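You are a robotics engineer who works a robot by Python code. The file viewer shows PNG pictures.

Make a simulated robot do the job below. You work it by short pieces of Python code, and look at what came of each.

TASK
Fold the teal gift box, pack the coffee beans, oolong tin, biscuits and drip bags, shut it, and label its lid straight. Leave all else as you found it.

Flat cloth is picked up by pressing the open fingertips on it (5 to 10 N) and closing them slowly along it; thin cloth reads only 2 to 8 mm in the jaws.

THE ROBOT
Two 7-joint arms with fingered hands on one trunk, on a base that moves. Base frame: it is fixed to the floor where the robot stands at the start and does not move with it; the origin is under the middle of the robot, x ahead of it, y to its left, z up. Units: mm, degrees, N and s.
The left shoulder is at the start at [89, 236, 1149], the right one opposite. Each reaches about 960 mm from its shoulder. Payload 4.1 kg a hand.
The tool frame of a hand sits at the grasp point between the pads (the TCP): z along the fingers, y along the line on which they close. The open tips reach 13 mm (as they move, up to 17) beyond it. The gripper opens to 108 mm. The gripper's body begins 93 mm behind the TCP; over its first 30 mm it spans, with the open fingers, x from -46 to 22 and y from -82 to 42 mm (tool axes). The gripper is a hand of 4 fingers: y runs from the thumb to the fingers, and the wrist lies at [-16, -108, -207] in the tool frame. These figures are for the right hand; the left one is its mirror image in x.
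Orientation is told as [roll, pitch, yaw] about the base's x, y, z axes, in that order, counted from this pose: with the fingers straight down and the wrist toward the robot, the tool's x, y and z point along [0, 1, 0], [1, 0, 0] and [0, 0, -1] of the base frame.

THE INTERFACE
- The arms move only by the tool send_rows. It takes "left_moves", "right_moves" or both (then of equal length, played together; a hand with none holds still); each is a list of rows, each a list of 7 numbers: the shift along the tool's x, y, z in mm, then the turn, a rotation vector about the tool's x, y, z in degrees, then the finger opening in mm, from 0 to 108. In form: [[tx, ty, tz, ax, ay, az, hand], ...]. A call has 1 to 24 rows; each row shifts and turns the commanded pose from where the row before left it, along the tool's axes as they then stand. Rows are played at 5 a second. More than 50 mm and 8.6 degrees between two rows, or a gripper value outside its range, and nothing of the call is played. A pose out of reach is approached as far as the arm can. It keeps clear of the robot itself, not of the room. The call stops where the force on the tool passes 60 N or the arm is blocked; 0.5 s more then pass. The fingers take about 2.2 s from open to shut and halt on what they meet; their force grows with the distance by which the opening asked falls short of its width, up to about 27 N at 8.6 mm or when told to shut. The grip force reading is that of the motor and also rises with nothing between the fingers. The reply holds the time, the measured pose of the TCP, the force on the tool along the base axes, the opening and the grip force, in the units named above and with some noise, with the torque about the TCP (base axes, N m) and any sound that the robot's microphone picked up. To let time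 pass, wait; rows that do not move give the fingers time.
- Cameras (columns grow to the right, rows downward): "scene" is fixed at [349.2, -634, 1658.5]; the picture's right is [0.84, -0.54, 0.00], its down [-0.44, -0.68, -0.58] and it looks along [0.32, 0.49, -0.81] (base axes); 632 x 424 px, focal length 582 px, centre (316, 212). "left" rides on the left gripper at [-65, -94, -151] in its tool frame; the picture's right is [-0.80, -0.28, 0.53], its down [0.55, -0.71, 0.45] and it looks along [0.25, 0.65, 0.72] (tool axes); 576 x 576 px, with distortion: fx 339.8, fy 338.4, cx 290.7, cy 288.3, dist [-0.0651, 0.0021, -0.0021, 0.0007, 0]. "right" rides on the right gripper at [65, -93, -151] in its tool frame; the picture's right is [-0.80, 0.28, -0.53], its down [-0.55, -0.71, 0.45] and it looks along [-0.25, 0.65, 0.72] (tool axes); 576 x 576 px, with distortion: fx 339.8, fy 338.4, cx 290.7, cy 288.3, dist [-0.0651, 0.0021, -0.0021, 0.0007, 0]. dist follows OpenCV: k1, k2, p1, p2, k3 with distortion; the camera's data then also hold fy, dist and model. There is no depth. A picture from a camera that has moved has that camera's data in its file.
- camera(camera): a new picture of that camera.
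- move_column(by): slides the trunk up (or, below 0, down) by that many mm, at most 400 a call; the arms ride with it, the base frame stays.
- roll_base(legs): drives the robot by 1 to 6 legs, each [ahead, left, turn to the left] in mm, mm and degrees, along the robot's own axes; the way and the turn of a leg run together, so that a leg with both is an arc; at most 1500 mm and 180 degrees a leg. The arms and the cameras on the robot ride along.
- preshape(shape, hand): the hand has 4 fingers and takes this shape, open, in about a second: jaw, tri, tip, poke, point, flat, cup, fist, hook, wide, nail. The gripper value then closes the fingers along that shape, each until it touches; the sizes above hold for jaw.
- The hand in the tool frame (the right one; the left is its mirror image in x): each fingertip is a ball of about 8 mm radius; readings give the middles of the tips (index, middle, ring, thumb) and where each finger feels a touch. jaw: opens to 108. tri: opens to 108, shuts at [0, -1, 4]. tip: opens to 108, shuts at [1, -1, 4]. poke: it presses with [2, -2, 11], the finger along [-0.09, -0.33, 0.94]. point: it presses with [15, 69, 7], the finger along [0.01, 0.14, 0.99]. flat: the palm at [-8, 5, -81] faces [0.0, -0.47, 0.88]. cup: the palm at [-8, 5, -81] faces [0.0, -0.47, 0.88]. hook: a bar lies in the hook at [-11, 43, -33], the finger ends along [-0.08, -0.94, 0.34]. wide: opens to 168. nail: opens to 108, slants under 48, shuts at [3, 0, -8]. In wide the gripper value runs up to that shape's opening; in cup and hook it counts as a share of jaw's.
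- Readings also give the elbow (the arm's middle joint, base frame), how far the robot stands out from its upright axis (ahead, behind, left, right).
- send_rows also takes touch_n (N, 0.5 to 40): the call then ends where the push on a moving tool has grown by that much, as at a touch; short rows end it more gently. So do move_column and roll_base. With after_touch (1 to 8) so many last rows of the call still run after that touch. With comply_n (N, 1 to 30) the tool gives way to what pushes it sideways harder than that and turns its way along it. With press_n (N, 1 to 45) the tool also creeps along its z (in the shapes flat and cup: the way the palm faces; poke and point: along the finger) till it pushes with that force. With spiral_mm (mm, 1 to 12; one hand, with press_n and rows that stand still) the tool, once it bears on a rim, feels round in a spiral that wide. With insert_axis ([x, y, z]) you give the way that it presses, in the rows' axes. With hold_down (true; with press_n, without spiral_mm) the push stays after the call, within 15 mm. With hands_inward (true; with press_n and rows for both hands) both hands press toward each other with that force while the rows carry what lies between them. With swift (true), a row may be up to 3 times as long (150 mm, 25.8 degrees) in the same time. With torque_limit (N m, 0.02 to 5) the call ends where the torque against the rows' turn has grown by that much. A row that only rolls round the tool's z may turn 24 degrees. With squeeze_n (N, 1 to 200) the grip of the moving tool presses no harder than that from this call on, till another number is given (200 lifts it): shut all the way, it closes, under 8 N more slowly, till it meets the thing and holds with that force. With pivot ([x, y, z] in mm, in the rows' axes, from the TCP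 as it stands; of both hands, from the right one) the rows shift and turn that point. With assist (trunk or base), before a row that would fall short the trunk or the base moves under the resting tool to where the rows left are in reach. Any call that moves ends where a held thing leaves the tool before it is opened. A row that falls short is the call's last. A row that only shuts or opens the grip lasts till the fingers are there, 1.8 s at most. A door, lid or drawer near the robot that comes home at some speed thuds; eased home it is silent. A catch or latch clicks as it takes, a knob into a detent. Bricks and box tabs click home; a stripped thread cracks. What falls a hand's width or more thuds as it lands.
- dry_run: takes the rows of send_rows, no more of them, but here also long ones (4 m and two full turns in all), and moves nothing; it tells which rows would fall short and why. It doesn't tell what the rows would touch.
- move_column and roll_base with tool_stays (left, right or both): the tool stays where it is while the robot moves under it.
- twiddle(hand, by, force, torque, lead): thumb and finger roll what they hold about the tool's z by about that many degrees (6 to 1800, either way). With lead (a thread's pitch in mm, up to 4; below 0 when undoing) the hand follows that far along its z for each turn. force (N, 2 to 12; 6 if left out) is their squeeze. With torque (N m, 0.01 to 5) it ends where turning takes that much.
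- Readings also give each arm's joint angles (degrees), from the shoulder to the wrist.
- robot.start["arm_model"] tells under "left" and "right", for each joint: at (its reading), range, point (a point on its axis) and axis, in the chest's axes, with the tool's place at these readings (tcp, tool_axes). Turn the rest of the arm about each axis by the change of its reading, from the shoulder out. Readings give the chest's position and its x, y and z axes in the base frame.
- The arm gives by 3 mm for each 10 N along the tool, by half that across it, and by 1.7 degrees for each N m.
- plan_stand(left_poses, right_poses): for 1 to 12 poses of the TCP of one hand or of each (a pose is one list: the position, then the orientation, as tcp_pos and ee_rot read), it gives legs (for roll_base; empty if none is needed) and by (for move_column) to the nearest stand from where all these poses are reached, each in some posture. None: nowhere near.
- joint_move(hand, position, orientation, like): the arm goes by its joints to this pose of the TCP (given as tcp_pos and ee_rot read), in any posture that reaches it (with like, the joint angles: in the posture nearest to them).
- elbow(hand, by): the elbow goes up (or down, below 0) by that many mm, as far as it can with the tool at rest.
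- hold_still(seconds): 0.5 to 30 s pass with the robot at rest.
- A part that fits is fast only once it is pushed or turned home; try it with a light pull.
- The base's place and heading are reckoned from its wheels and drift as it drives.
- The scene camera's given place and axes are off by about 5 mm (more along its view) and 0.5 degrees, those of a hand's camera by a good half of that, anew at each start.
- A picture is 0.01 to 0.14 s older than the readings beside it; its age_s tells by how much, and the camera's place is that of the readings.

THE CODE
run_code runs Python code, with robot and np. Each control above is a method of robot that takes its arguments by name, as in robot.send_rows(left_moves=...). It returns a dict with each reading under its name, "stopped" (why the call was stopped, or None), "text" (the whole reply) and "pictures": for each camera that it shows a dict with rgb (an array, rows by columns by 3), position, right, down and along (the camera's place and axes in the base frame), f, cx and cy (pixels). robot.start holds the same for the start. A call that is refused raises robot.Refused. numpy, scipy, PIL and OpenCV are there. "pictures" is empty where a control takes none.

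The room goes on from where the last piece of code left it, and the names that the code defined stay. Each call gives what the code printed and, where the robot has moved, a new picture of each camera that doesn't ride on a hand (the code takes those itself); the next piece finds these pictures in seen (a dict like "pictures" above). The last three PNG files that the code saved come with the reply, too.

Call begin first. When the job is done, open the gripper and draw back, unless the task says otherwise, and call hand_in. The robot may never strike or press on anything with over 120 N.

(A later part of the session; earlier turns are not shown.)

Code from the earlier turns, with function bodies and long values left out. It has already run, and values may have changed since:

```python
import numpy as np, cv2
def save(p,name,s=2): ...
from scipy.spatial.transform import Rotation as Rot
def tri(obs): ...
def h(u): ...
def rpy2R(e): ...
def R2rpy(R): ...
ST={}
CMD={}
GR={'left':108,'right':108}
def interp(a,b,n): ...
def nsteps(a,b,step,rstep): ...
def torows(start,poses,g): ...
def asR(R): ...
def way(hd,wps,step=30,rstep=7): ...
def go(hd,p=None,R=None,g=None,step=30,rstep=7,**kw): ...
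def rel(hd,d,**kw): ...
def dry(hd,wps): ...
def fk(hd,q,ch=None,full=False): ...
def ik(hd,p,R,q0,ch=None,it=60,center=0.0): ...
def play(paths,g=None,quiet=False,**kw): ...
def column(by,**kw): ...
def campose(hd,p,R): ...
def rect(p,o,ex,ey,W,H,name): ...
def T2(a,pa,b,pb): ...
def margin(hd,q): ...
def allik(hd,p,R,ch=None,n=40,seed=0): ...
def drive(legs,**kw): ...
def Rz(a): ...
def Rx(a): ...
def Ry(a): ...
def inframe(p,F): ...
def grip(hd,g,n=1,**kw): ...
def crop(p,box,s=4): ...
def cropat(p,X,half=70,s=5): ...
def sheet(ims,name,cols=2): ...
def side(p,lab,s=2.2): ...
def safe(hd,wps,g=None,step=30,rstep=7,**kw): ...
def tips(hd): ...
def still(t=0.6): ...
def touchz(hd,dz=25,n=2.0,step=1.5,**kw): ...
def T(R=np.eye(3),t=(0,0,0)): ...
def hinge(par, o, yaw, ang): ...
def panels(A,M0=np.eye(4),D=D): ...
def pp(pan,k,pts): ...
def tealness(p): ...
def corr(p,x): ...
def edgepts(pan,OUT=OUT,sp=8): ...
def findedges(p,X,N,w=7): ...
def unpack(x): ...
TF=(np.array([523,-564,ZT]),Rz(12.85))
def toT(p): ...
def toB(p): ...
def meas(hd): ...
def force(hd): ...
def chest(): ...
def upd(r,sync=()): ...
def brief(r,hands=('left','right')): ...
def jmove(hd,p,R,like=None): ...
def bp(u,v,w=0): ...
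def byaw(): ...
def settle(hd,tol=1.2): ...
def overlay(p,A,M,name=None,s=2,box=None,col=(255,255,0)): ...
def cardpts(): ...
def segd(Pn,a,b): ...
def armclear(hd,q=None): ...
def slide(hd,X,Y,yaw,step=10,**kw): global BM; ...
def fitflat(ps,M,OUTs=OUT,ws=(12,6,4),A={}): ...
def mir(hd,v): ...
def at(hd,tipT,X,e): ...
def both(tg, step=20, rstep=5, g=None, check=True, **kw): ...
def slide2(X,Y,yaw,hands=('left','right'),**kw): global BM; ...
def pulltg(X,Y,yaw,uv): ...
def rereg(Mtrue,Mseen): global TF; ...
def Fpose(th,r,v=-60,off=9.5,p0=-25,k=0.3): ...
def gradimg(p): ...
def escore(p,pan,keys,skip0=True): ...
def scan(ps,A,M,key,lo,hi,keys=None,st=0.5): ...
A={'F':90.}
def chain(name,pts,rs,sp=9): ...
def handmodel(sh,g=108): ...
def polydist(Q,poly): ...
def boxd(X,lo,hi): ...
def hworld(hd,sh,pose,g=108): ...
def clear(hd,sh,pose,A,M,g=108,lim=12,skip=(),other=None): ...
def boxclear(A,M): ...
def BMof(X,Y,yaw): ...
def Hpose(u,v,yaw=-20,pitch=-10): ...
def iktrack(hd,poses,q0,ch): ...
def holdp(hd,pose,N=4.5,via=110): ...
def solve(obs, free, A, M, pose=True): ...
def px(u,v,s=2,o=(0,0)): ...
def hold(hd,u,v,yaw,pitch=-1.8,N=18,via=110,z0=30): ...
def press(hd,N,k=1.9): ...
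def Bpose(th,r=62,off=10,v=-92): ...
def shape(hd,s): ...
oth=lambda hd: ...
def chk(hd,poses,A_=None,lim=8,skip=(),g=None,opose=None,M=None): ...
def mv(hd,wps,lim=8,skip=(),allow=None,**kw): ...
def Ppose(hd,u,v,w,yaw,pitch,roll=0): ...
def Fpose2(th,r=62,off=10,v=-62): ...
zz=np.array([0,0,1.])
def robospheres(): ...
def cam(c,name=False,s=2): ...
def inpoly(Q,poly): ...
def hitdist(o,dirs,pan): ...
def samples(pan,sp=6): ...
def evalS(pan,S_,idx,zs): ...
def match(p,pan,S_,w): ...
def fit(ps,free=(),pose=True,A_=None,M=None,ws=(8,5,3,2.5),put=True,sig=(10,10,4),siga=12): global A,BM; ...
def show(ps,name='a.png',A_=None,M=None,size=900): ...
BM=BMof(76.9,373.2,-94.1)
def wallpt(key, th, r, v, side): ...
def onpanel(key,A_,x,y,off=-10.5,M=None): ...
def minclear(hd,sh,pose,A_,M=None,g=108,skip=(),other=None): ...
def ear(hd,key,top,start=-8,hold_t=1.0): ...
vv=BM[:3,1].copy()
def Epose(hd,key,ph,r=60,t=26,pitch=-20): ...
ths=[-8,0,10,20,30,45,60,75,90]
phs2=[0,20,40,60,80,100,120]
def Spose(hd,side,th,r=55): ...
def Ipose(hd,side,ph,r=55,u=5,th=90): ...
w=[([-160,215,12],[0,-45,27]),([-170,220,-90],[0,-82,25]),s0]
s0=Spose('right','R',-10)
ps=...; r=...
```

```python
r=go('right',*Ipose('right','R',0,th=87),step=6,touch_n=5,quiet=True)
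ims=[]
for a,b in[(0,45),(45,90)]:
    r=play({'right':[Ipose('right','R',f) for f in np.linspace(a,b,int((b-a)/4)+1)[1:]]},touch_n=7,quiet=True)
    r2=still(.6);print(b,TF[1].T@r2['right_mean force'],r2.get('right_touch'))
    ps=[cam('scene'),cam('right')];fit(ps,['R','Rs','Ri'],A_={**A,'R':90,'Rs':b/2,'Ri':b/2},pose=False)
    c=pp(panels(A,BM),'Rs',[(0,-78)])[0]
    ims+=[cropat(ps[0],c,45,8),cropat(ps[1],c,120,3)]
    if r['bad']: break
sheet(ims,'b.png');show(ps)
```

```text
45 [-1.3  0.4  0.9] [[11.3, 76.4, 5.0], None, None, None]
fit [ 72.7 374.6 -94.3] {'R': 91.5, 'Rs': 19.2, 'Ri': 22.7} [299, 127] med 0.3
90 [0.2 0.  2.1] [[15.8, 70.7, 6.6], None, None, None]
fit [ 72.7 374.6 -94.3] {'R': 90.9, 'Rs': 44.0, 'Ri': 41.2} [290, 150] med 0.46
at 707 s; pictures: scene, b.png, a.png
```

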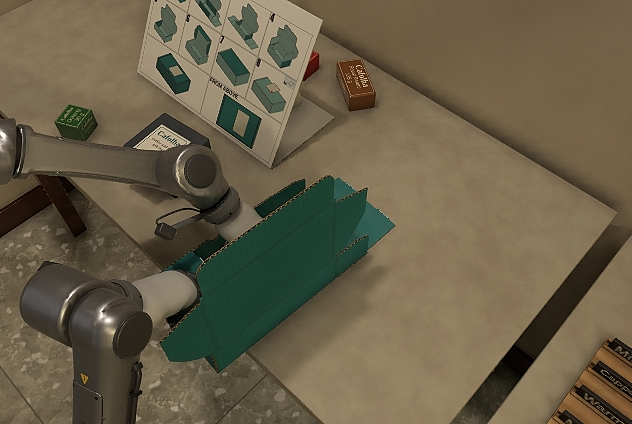

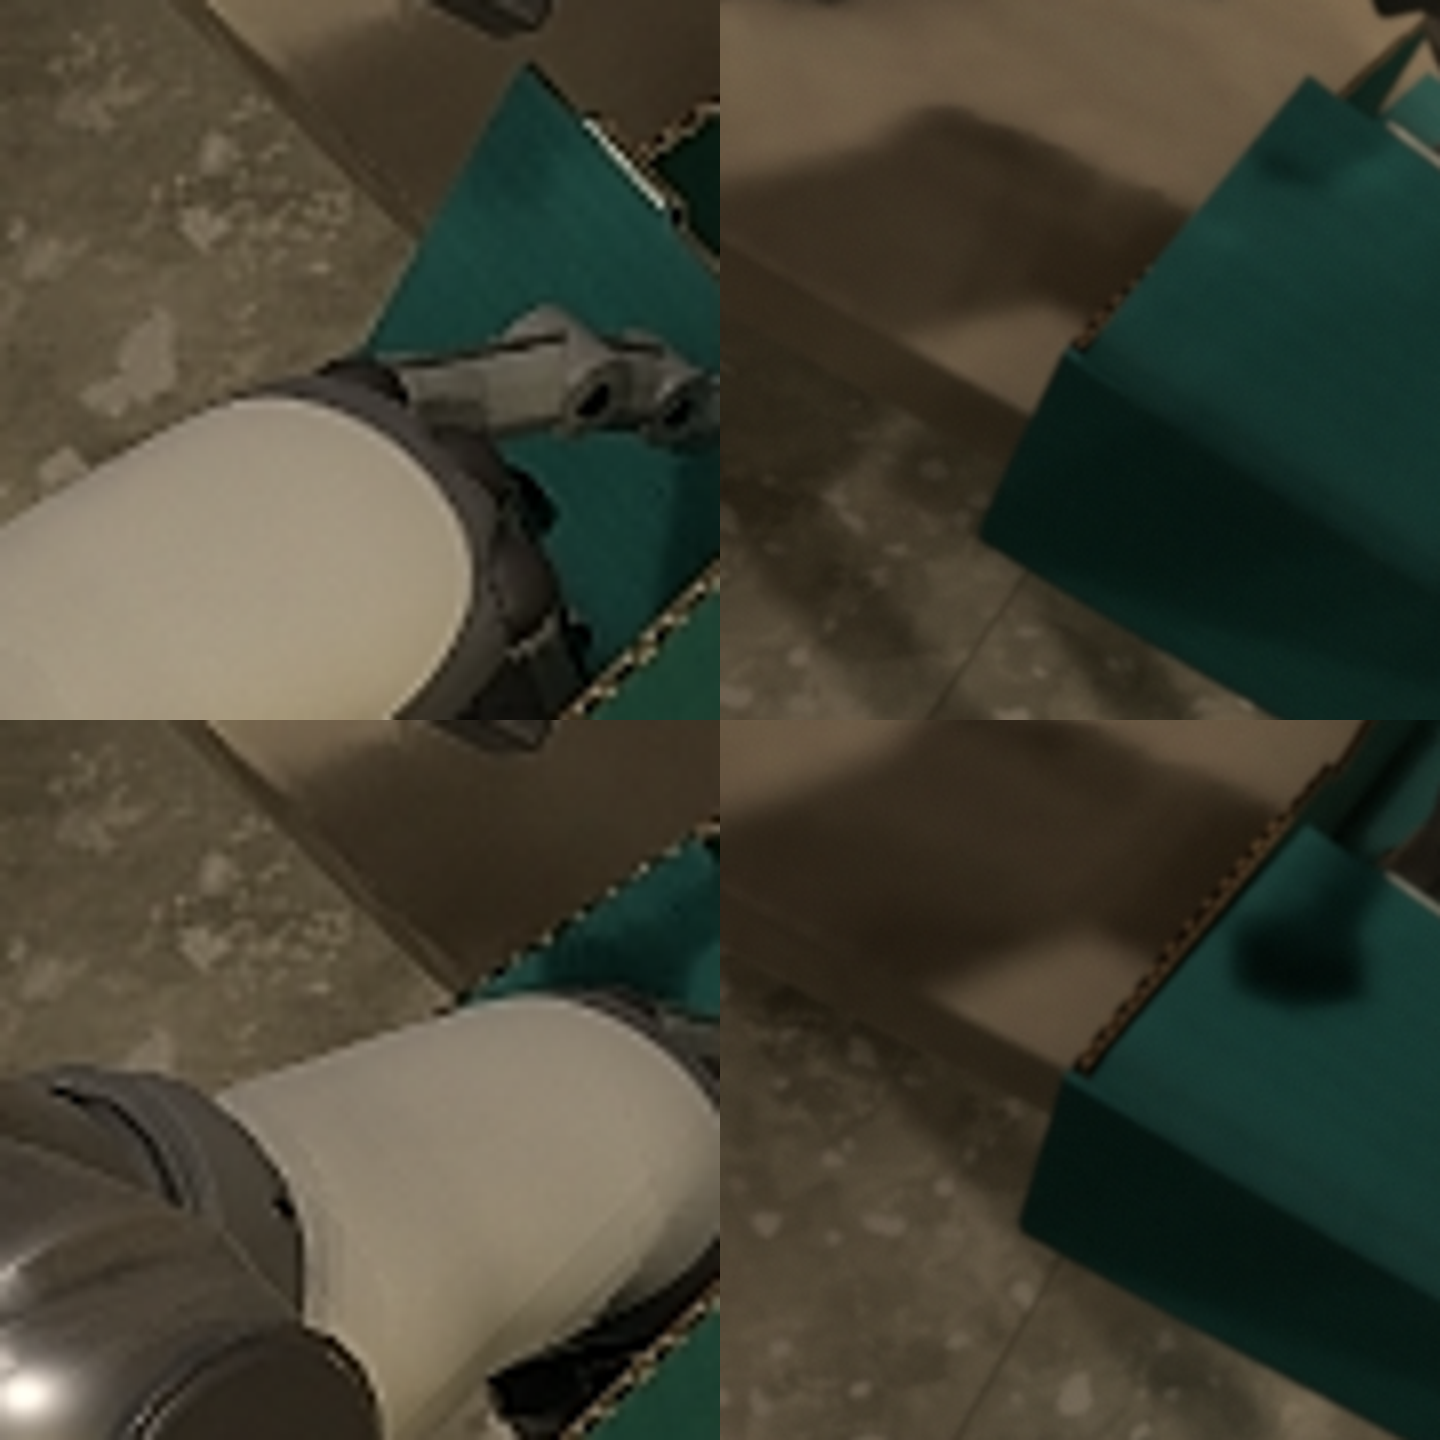

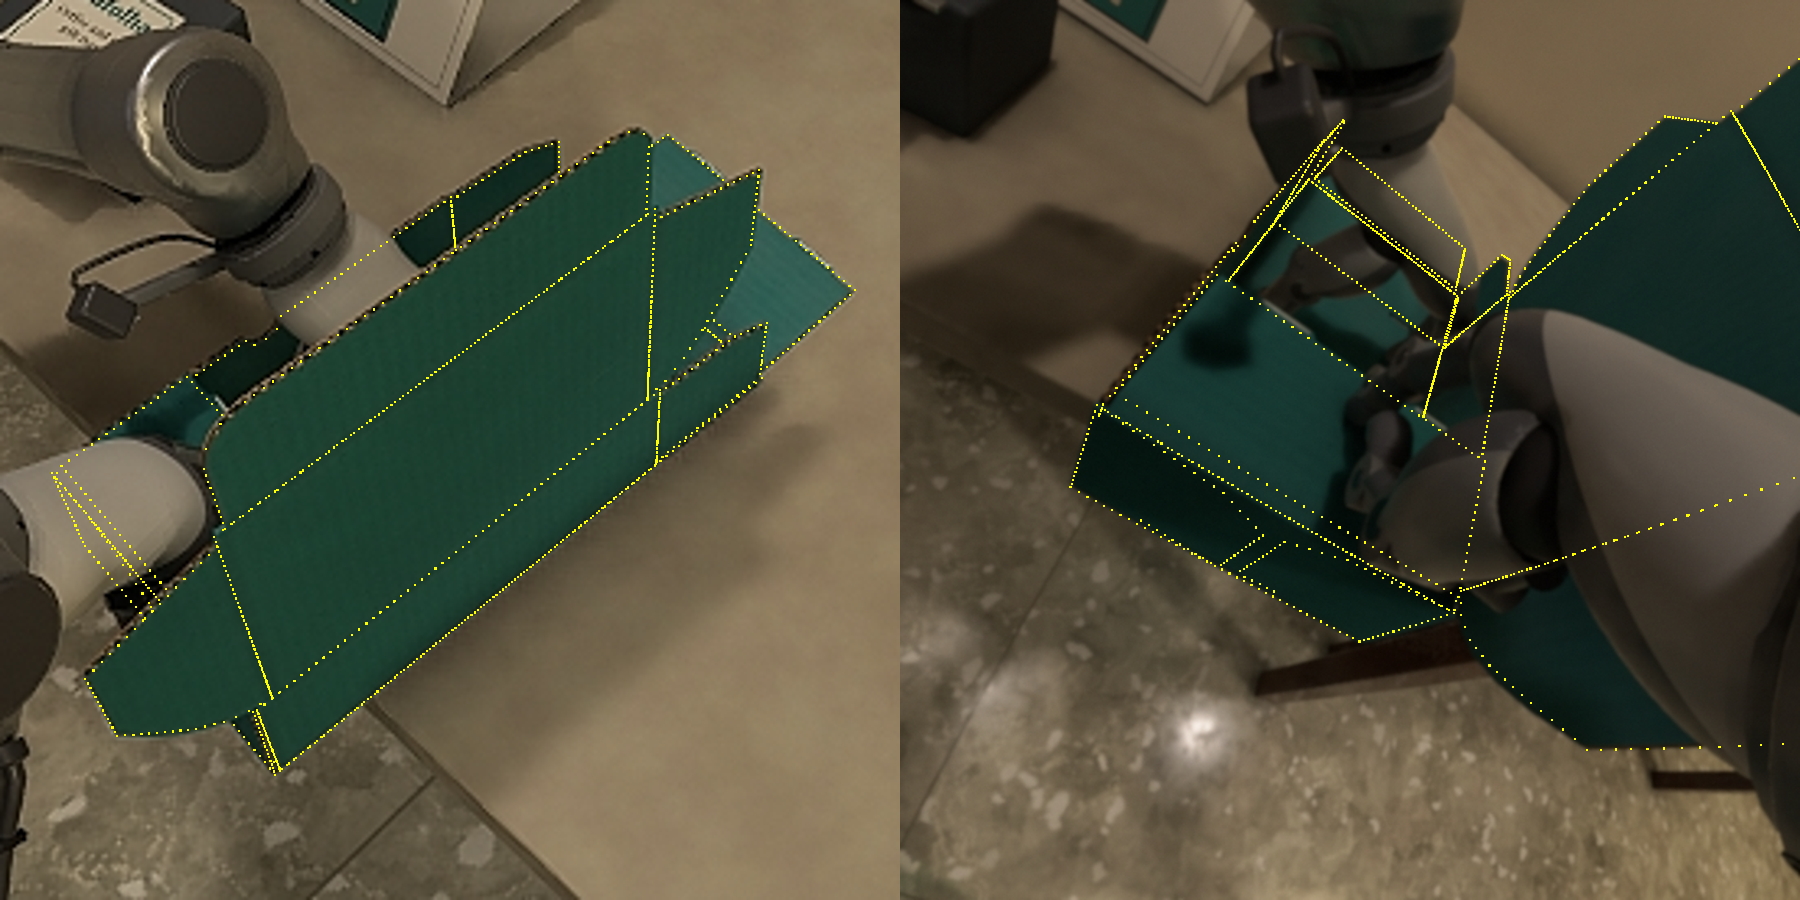

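```python
print(chk('right',[Ipose('right','R',f) for f in(100,110,122)],[{**A,'R':90,'Rs':f/2,'Ri':f/2} for f in(100,110,122)],skip=('itip','i2'),lim=12))
r=play({'right':[Ipose('right','R',f) for f in np.arange(94,123,4)]},touch_n=6,quiet=True)
r2=still(1);print(TF[1].T@r2['right_mean force'],r2.get('right_touch'))
ps=[cam('scene'),cam('right')];fit(ps,['R','Rs','Ri'],A_={**A,'R':89,'Rs':60,'Ri':60},pose=False);show(ps,'b.png')
play({'right':[Ipose('right','R',f) for f in np.arange(116,30,-6)]},quiet=True)
p=CMD['right'][0];go('right',p+zz*45-vv*25,step=5,quiet=True);still()
ps=[cam('scene'),cam('right')];save(ps[1],'a.png',1.5)
```

```text
{'WR': (11.0, 'palm1', 2), 'Rs': (7.0, 't2', 2), 'Ri': (6.0, 't2', 2), 'lid': (12.0, 'palm0', 2)}
[ 0.6 -0.   1.3] [[14.9, 68.9, 6.2], None, None, None]
fit [ 72.7 374.6 -94.3] {'R': 90.9, 'Rs': 60.8, 'Ri': 60.4} [286, 128] med 0.45
at 717 s; pictures: scene, b.png, a.png
```

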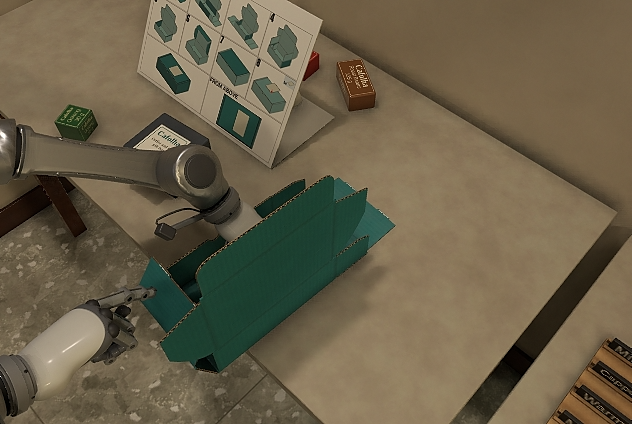

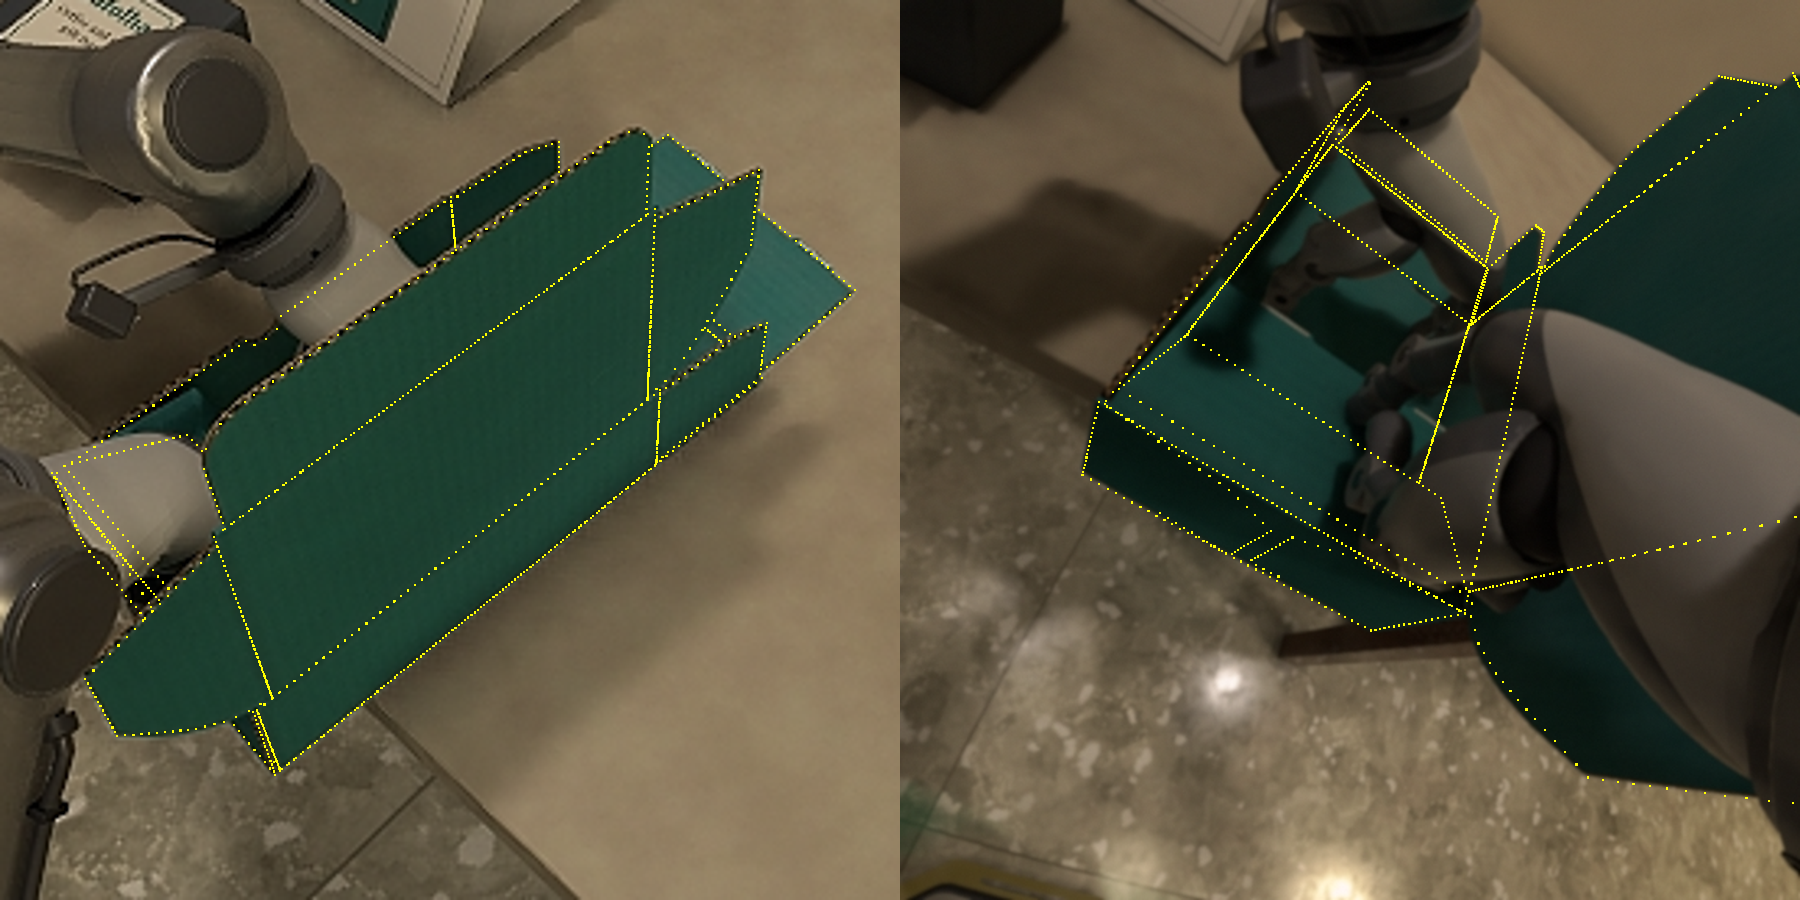

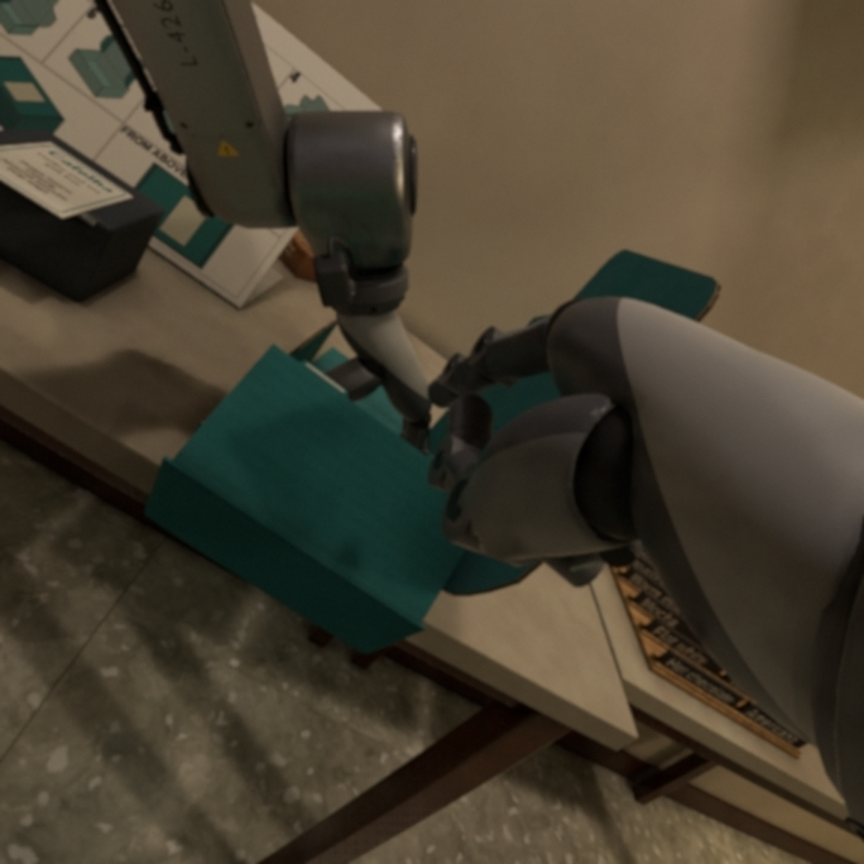

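```python
print('\n'.join(l for l in r['text'].split('\n') if not l.startswith('left_')))
print(toT(r['right_tcp_pos']),toT(r2['right_tcp_pos']),R2rpy(TF[1].T@rpy2R(r2['right_ee_rot'])),Ipose('right','R',122)[0],R2rpy(Ipose('right','R',122)[1]),r2['right_fingertips'][0])
A_,_=solve([(ps[1],'R',(75.5,-81),px(165,459,1.5)),(ps[1],'R',(75.5,81),px(424,630,1.5)),(ps[1],'Ri',(72,-75.5),px(275,346,1.5))],['R','Rs','Ri'],{**A,'R':65,'Rs':35,'Ri':35},BM,pose=False)
fit(ps,['R','Rs','Ri','F','B'],A_=A_);show(ps)
```

```text
time: 709.0
right_tcp_pos: [381.2, -216.0, 870.2]
right_ee_rot: [0.0, 7.8, 6.7]
right_contact_force: [0.8, 0.4, 1.6]
right_ft_torque: [0.03, -0.09, -0.04]
right_gripper_width: 103.6
right_grip_force: 0.0
right_shape: point
right_fingertips: [[14.7, 67.8, 0.1], [-11.1, -7.8, -60.9], [-26.7, -10.9, -67.3], [10.9, 34.2, -28.5]]
right_touch: [[14.6, 69.2, 5.7], -, -, -]
right_joint angles: [35.9, -11.8, -11.3, 101.6, 163.9, 110.0, -157.7]
right_elbow: [129.6, -453.2, 886.1]
right joints allow a turn about the tool's z of: [0.0, 0.0]
trunk travel left (down, up): [-685.0, 255.0]
robot x, y, heading: [-189.9, -386.3, 12.2]
stands out: [814.0, 289.0, 393.0, 317.0]
chest position: [-187.3, -389.2, 1177.9]
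chest axes: [[0.9776, 0.2105, -0.0027], [-0.2105, 0.9776, -0.0004], [0.0025, 0.001, 1.0]]
[-61.2 368.3  89.7] [-61.1 368.3  89.8] [-0.   7.8 -6.2] [-62.2 367.   81.1] [ 0.  18.5 -6.3] [14.7, 67.8, 0.1]
[ 72.7 374.6 -94.3  68.2  57.4   2.7] res [0.7 0.8 1.4]
fit [ 73.1 375.3 -94.5] {'R': 68.4, 'Rs': 56.6, 'Ri': 2.2, 'F': 90.8, 'B': 90.0} [328, 162] med 0.29
at 717 s; pictures: a.png
```

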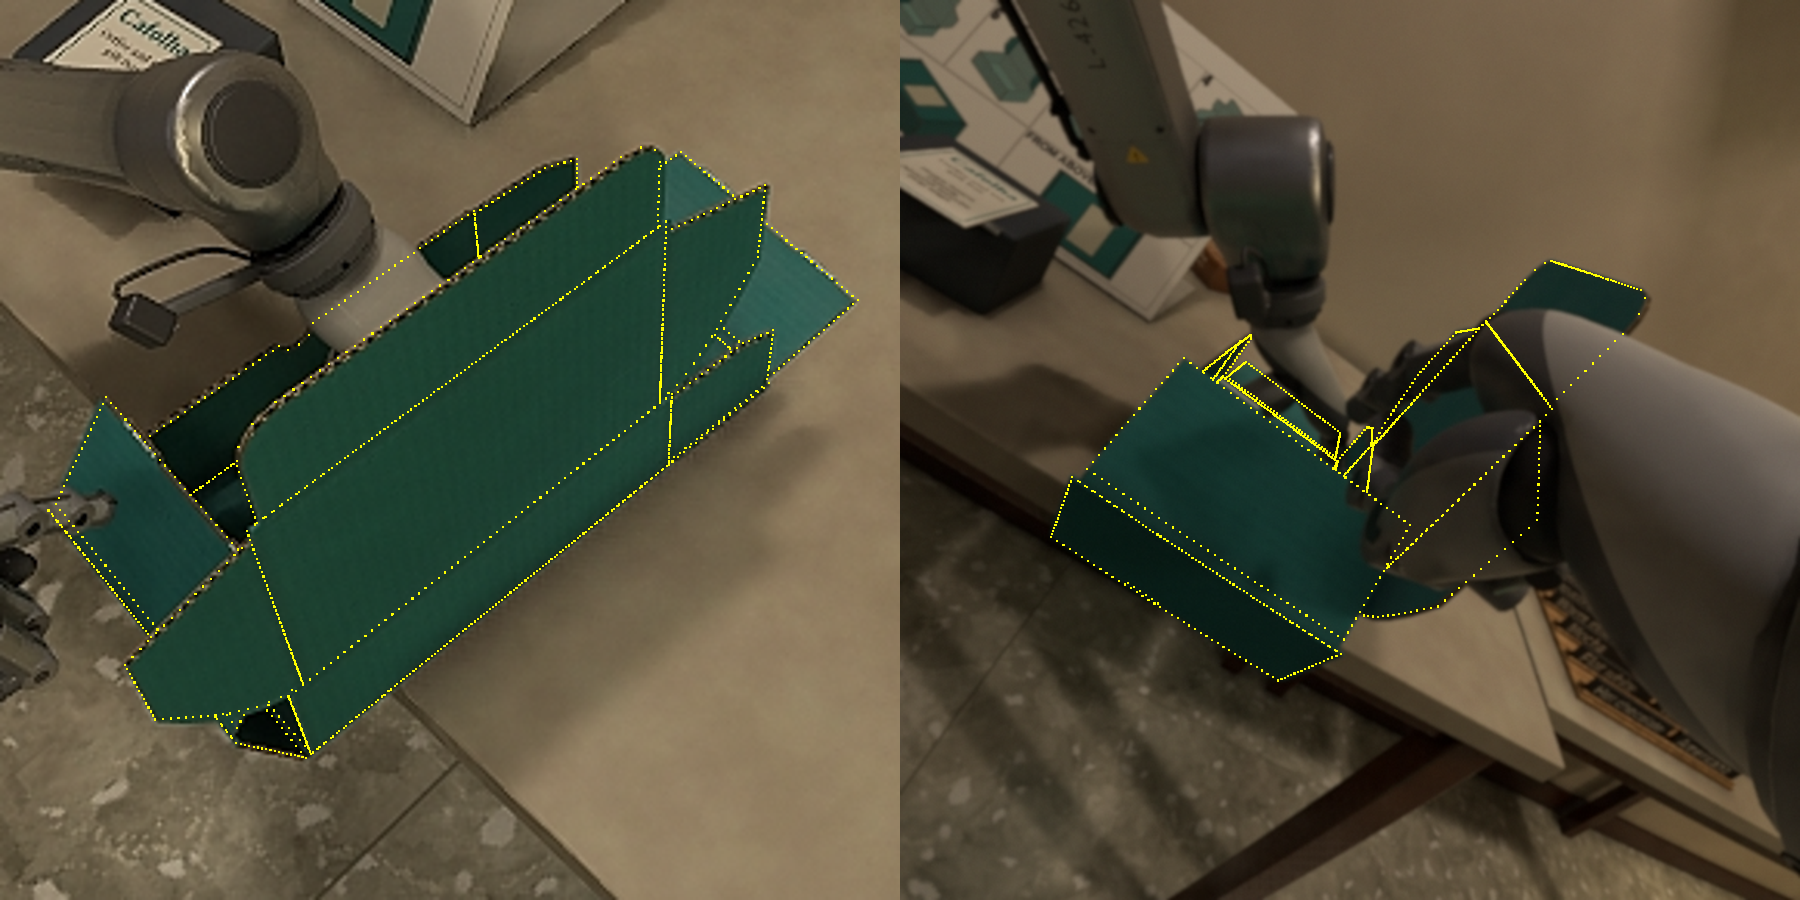

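```python
print(CMD['right'][0],meas('right')[0]);CMD['right']=meas('right')
_play2=play
def play(paths,g=None,quiet=False,**kw):
    r=_play2(paths,g,quiet,**kw)
    if not r['bad']:
        for hd in paths:
            m=meas(hd);e=np.linalg.norm(m[0]-CMD[hd][0]);ea=np.degrees(Rot.from_matrix(m[1].T@CMD[hd][1]).magnitude());f=np.linalg.norm(ST[hd+'_contact_force'])
            if e>7+f*.8 or ea>2.5+f*.15: print('!! %s off by %.1f mm %.1f deg, q=%s'%(hd,e,ea,np.round(ST[hd+'_joint angles'])))
    return r
p=CMD['right'][0]
r=mv('right',[(p+[-40,0,20],None),([-220,200,200],[0,-25,15]),([-140,20,230],[0,-15,15])],allow=6)
if r and not r['bad']:
    jmove('right',[-140,20,230],[0,-15,15],[25,50,-45,120,25,-70,55])
```

```text
[-122.7  365.   162.3] [-136.   366.9  158.9]
NOT MOVED right right hand would fall short: row 2, 3 (row 2: joint 4, 5, 6 at its end (1 is at the shoulder); short by 134.0 mm and 12.0 degrees; another posture of the arm reaches the last pose; with assist the robot looks for a place from which the rows are in reach)
at 717 s; pictures: scene
```

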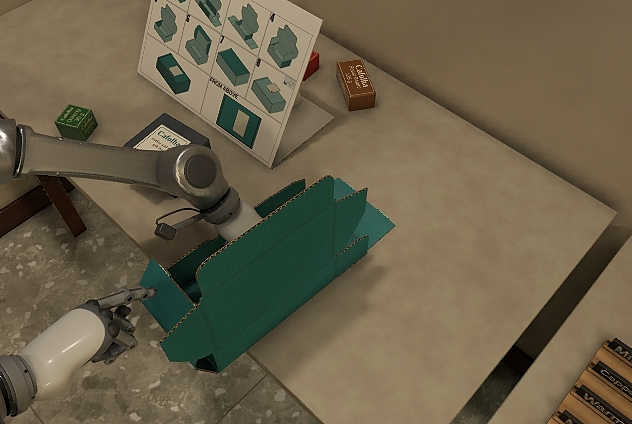

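```python
print(ST['right_joint angles']);p=CMD['right'][0]
for w in [[(p+[-30,0,0],[0,-35,10]),([-190,230,110],[0,-50,25]),([-170,30,110],[0,-60,25])],[(p+[-30,0,0],[0,-45,10]),([-190,230,110],[0,-65,20]),([-170,30,130],[0,-70,20])]]:
    print(chk('right',way('right',w,10,4)));r=dry('right',w)
    if 'every row' in r['text']: break
```

```text
[31.6, 3.7, -39.5, 131.5, 156.2, 107.4, -144.1]
{}
right hand would fall short: row 2, 3 (row 2: joint 4, 5 at its end (1 is at the shoulder); short by 90.0 mm and 13.0 degrees; another posture of the arm reaches the last pose; with assist the robot looks for a place from which the rows are in reach)
right fingertips at the last pose, as now bent (base frame): [[369.0, -537.0, 950.0], [313.0, -614.0, 915.0], [318.0, -630.0, 916.0], [338.0, -566.0, 935.0]]
{}
every row is in reach
right fingertips at the last pose, as now bent (base frame): [[362.0, -545.0, 975.0], [307.0, -612.0, 925.0], [310.0, -629.0, 924.0], [332.0, -569.0, 953.0]]
at 717 s; pictures: scene
```

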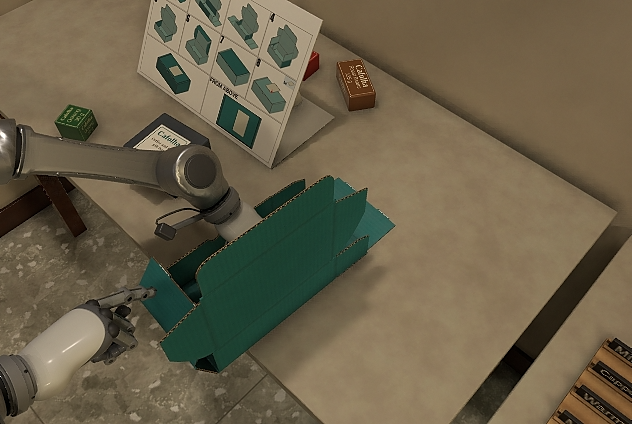

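```python
r=mv('right',w,allow=6);print(ST['right_joint angles'])
r=safe('right',[([-150,-20,190],[0,-70,20])],quiet=True);print(ST['right_joint angles'])
sol=[o for o in allik('right',[-130,-20,230],[0,-15,15],n=30) if o[1][5]<0 and abs(o[1][4])<90 and o[1][1]<100];print([(round(o[0]),o[1]) for o in sol[:3]])
jmove('right',[-130,-20,230],[0,-15,15],[25,55,-40,130,35,-75,55])
```

```text
[-20.3, 54.2, -18.6, 134.8, 81.6, 25.4, -45.7]
[-21.5, 61.3, -6.2, 136.7, 93.7, 22.2, -44.5]
[(3, array([  9.8,  87.7, -16.5, 140.7,  43.3, -49.7,  54.6])), (2, array([  97.2,  -12.1,  101.2,  127.4,  -41. , -112.6,  -98.9])), (1, array([  24.2,   19.3,   19.1,  140.6,   36.7, -113.6,    2.9]))]
t=724.2 stop=
  right p=[-130.8  -21.5  229. ] r=[  0.  -15.3  15.1] F=[ 1.4 -0.8 -0.5] w=0.0 gf=0.1 q=[  8  80  -9 142  46 -57  48]
  > left_touch: [[-12.4, 54.3, 11.9], [9.5, 50.0, 13.2], -, [3.0, -58.0, 11.3]]
at 724 s; pictures: scene
```

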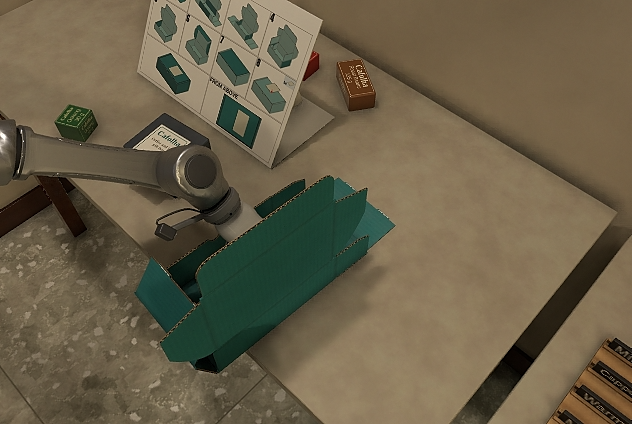

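```python
shape('right','jaw');grip('right',56)
def Aroll(side,ph):  # ph: inner wall's angle from the upright
    if ph<59: return {**A,side:90-(59-ph),side+'s':57,side+'i':2}
    a=min(90,57+(ph-59)*.75);return {**A,side:90,side+'s':a,side+'i':ph-a}
def Jpose(hd,side,ph,u=-14,yaw=88):
    s=1 if side=='R' else -1
    r=np.interp(ph,[90,150],[54,50]);X=onpanel(side+'i',Aroll(side,ph),r,s*u)
    vf=s*((X-bp(0,0))@BM[:3,1]);pt=np.interp(ph,[37,60,110,165],[-18,-12,-12,0])
    vt=np.interp(ph,[95,115],[-141,-135]);g=(vf-vt)/np.cos(np.radians(pt))-16
    if ph<95: g=max(g,62)
    return X,pt,g,byaw()+s*yaw
def Jrows(hd,side,phs,g0,**k):
    out=[];gs=[];gp=g0
    for f in phs:
        X,pt,g,yw=Jpose(hd,side,f,**k)
        if abs(g-gp)<3.3: g=gp
        gp=g;out.append(at(hd,[0,g/2+8,4],X,[0,pt,yw]));gs.append(float(round(g,1)))
    return out,gs
phs3=list(range(30,181,6));ps_,gs=Jrows('right','R',phs3,62);print(gs)
for f,p_,g in list(zip(phs3,ps_,gs))[1::2]: print(f,g,chk('right',[p_],Aroll('R',max(f,37)),g=g,lim=5))
w=[([-200,200,230],[0,-18,5]),(ps_[0][0]+[-40,0,50],ps_[0][1]),ps_[0]]
print(chk('right',way('right',w,10,4),g=62))
r=dry('right',w+ps_[1::2])
```

```text
right jaw [[9.2, 60.7, 4.3], [-10.1, 56.6, 4.1], [-27.8, 52.0, 2.0], [-7.1, -57.0, 2.8]] 100.8
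right grip 56 -> 56.1 0.1 [[8.7, 36.0, 3.1], [-10.2, 36.6, 4.2], [-27.8, 36.7, 0.5], [-3.1, -36.8, 2.7]]
[62.0, 62.0, 62.0, 62.0, 62.0, 62.0, 62.0, 62.0, 62.0, 62.0, 62.0, 62.0, 62.0, 57.8, 54.3, 54.3, 49.2, 49.2, 42.7, 38.9, 34.8, 30.5, 26.0, 21.2, 16.2, 11.1]
36 62.0 {'Ri': (2.0, 'itip', 0)}
48 62.0 {'Ri': (1.0, 'itip', 0)}
60 62.0 {'Ri': (0.0, 'itip', 0)}
72 62.0 {'Ri': (0.0, 'itip', 0)}
84 62.0 {'Ri': (0.0, 'itip', 0)}
96 62.0 {'R': (5.0, 'ttip', 0), 'Ri': (0.0, 'itip', 0)}
108 57.8 {'FR': (2.0, 'ttip', 0), 'R': (2.0, 'ttip', 0), 'Ri': (0.0, 'itip', 0)}
120 54.3 {'FR': (2.0, 'ttip', 0), 'R': (2.0, 'ttip', 0), 'Ri': (0.0, 'mtip', 0)}
132 49.2 {'FR': (2.0, 'ttip', 0), 'R': (3.0, 'ttip', 0), 'Ri': (0.0, 'mtip', 0)}
144 38.9 {'FR': (-1.0, 'ttip', 0), 'R': (-0.0, 'ttip', 0), 'Ri': (0.0, 'mtip', 0)}
156 30.5 {'FR': (-1.0, 'ttip', 0), 'R': (-0.0, 'ttip', 0), 'Ri': (0.0, 'mtip', 0)}
168 21.2 {'FR': (-1.0, 'ttip', 0), 'R': (-0.0, 'ttip', 0), 'Ri': (0.0, 'mtip', 0)}
180 11.1 {'FR': (-0.0, 'ttip', 0), 'R': (-0.0, 'ttip', 0), 'Ri': (-0.0, 'rtip', 0)}
{'WR': (5.0, 'r2', 39)}
right hand would fall short: row 1, 2, 3 (row 1: joint 3, 4 at its end (1 is at the shoulder); short by 175.0 mm and 8.0 degrees; another posture of the arm reaches the last pose; with assist the robot looks for a place from which the rows are in reach)
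right fingertips at the last pose, as now bent (base frame): [[424.0, -169.0, 807.0], [426.0, -187.0, 808.0], [428.0, -205.0, 812.0], [353.0, -188.0, 809.0]]
at 727 s; pictures: scene
```

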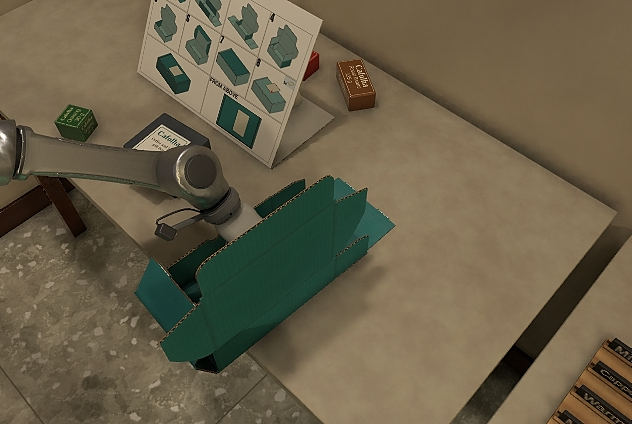

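```python
for w in [[([-150,120,130],[0,-25,10]),([-195,270,120],[0,-25,0]),([-185,385,130],[0,-22,-5]),ps_[0]],
          [([-150,120,130],[0,-15,0]),([-195,270,110],[0,-12,-10]),([-185,385,130],[0,-15,-8]),ps_[0]],
          [([-150,120,130],[0,-35,20]),([-195,270,130],[0,-40,15]),([-185,385,140],[0,-30,0]),ps_[0]]]:
    print(chk('right',way('right',w,10,4),g=62))
    r=dry('right',w+ps_[1::2])
    if 'every row' in r['text']: break
```

```text
{}
right hand would fall short: row 2, 3 (row 2: joint 3, 4 at its end (1 is at the shoulder); short by 112.0 mm and 7.0 degrees; another posture of the arm reaches the last pose; with assist the robot looks for a place from which the rows are in reach)
right fingertips at the last pose, as now bent (base frame): [[424.0, -169.0, 807.0], [426.0, -188.0, 807.0], [428.0, -205.0, 812.0], [353.0, -188.0, 809.0]]
{}
every row is in reach
right fingertips at the last pose, as now bent (base frame): [[424.0, -169.0, 807.0], [426.0, -187.0, 807.0], [428.0, -205.0, 812.0], [354.0, -188.0, 809.0]]
at 727 s; pictures: scene
```

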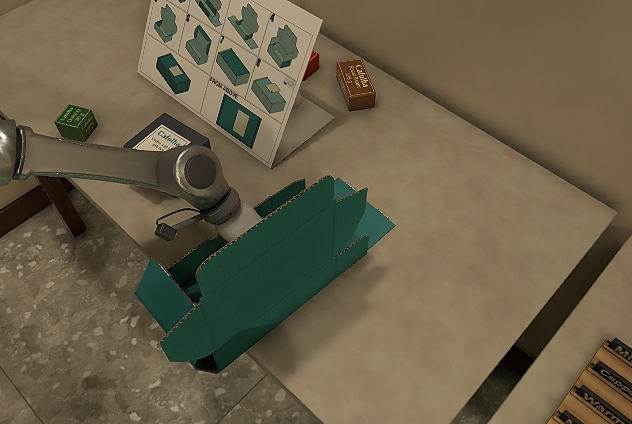

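```python
grip('right',62)
r=mv('right',w,allow=0.5,skip=('itip','mtip','rtip'));settle('right');print(ST['right_joint angles'],ST['right_fingertips'])
def roll(hd,side,a,b,tn=8,**k):
    ph=list(np.arange(a+6,b+.1,6));ps_,gs=Jrows(hd,side,ph,GR[hd],**k)
    r=play({hd:ps_},{hd:gs},touch_n=tn,quiet=True);r2=still(.6)
    print(b,'F',TF[1].T@r2[hd+'_mean force'],'w',r2[hd+'_gripper_width'],GR[hd],'gf',r2[hd+'_grip_force'],r2.get(hd+'_touch'),np.round(ST[hd+'_joint angles']),[l for l in (r['text']+'\n'+r2['text']).split('\n') if 'sound' in l or 'click' in l or 'heard' in l]);return r
r=roll('right','R',30,84)
if not r['bad']: r=roll('right','R',84,120)
ps=[cam('scene'),cam('right')];fit(ps,['R','Ri'],A_=Aroll('R',120),put=False);show(ps,A_=Aroll('R',120))
```

```text
right grip 62 -> 60.8 0.1 [[9.3, 37.7, 3.6], [-9.9, 38.3, 4.1], [-28.1, 38.8, 0.9], [-3.3, -38.9, 2.9]]
[37.7, 0.1, -60.0, 107.6, -21.7, -107.5, 67.7] [[9.3, 37.7, 3.6], [-9.9, 38.3, 4.1], [-28.1, 38.8, 0.9], [-3.3, -38.9, 2.9]]
84 F [-0.8 -0.1  0.9] w 61.8 62.0 gf 0.1 [None, [-10.8, 36.8, 13.0], None, None] [ 42.   0. -52.  96. -12. -98.  66.] []
t=742.1 stop=stopped in row 6 (right hand): the force on the tool changed by as muc
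  right p=[-26.4 400.4  64.1] r=[  0.  -11.   -6.3] F=[1.3 1.2 0.5] w=55.4 gf=0.0 q=[ 40   1 -53  93 -12 -95  67]
  > left_touch: [-, [9.7, 51.4, 13.2], -, [2.4, -55.7, 11.4]]
  > right_touch: [-, [-10.9, 34.3, 12.8], -, -]
120 F [ 0.2 -0.   1.1] w 55.6 54.3 gf 0.0 [None, [-12.0, 34.8, 12.7], None, None] [ 40.   1. -53.  93. -12. -95.  67.] []
fit [ 73.3 375.1 -94.6] {'R': 89.3, 'Ri': 29.9} [276, 168] med 0.44
at 743 s; pictures: scene, a.png
```

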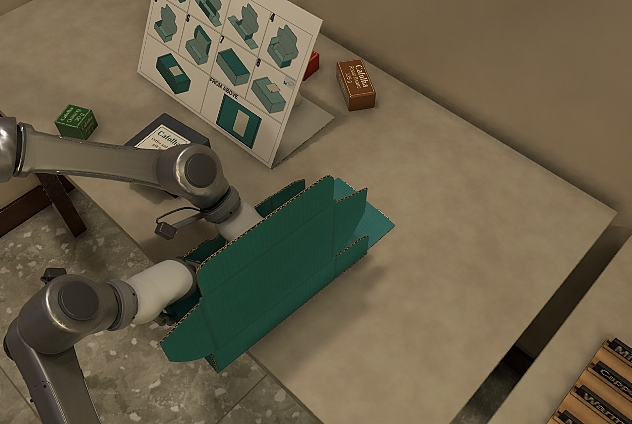

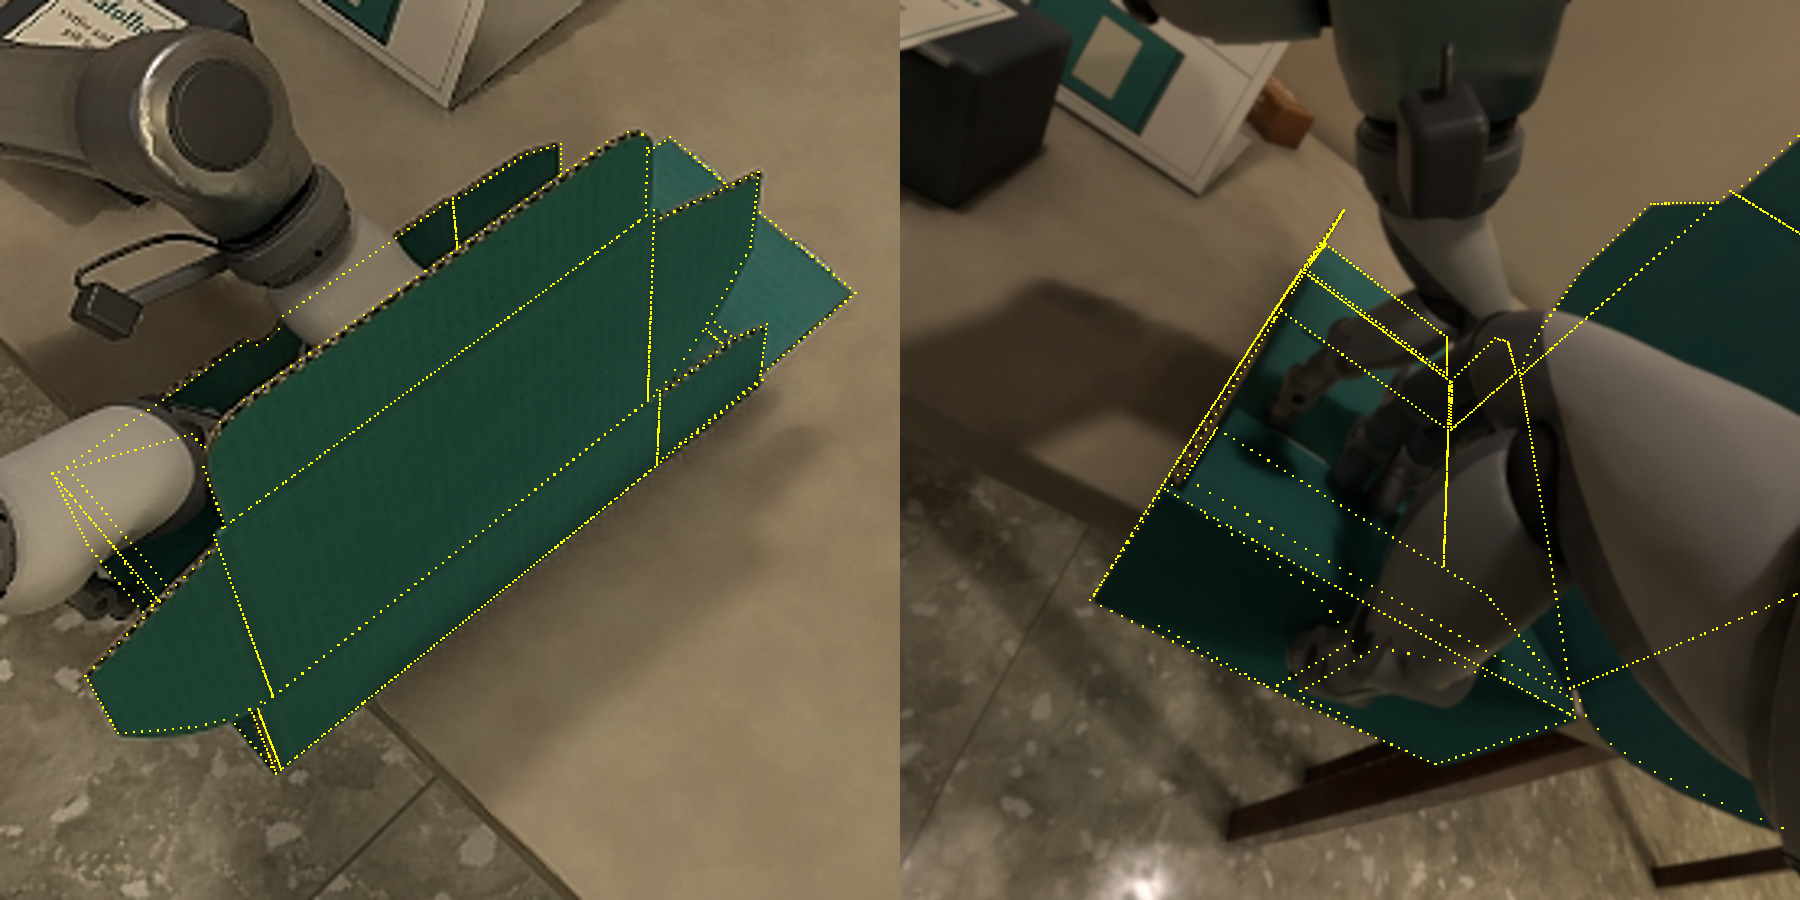

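```python
l=cam('left');pan=panels(Aroll('R',112),BM)
c=pp(pan,'Ri',[(20,-78)])[0]
sheet([cropat(ps[1],c,70,6),cropat(ps[0],pp(pan,'Ri',[(0,78)])[0],35,12),crop(l,(288,0,576,288),840/288),crop(l,(288,200,576,488),840/288)],'a.png');print(r['text'].split('\n')[-1],r['right_ft_torque'])
```

```text
stopped in row 6 (right hand): the force on the tool changed by as much as was asked; the commanded pose now lies on the row's line, as far along as the tool got [0.01, -0.02, -0.06]
at 743 s; pictures: a.png
```

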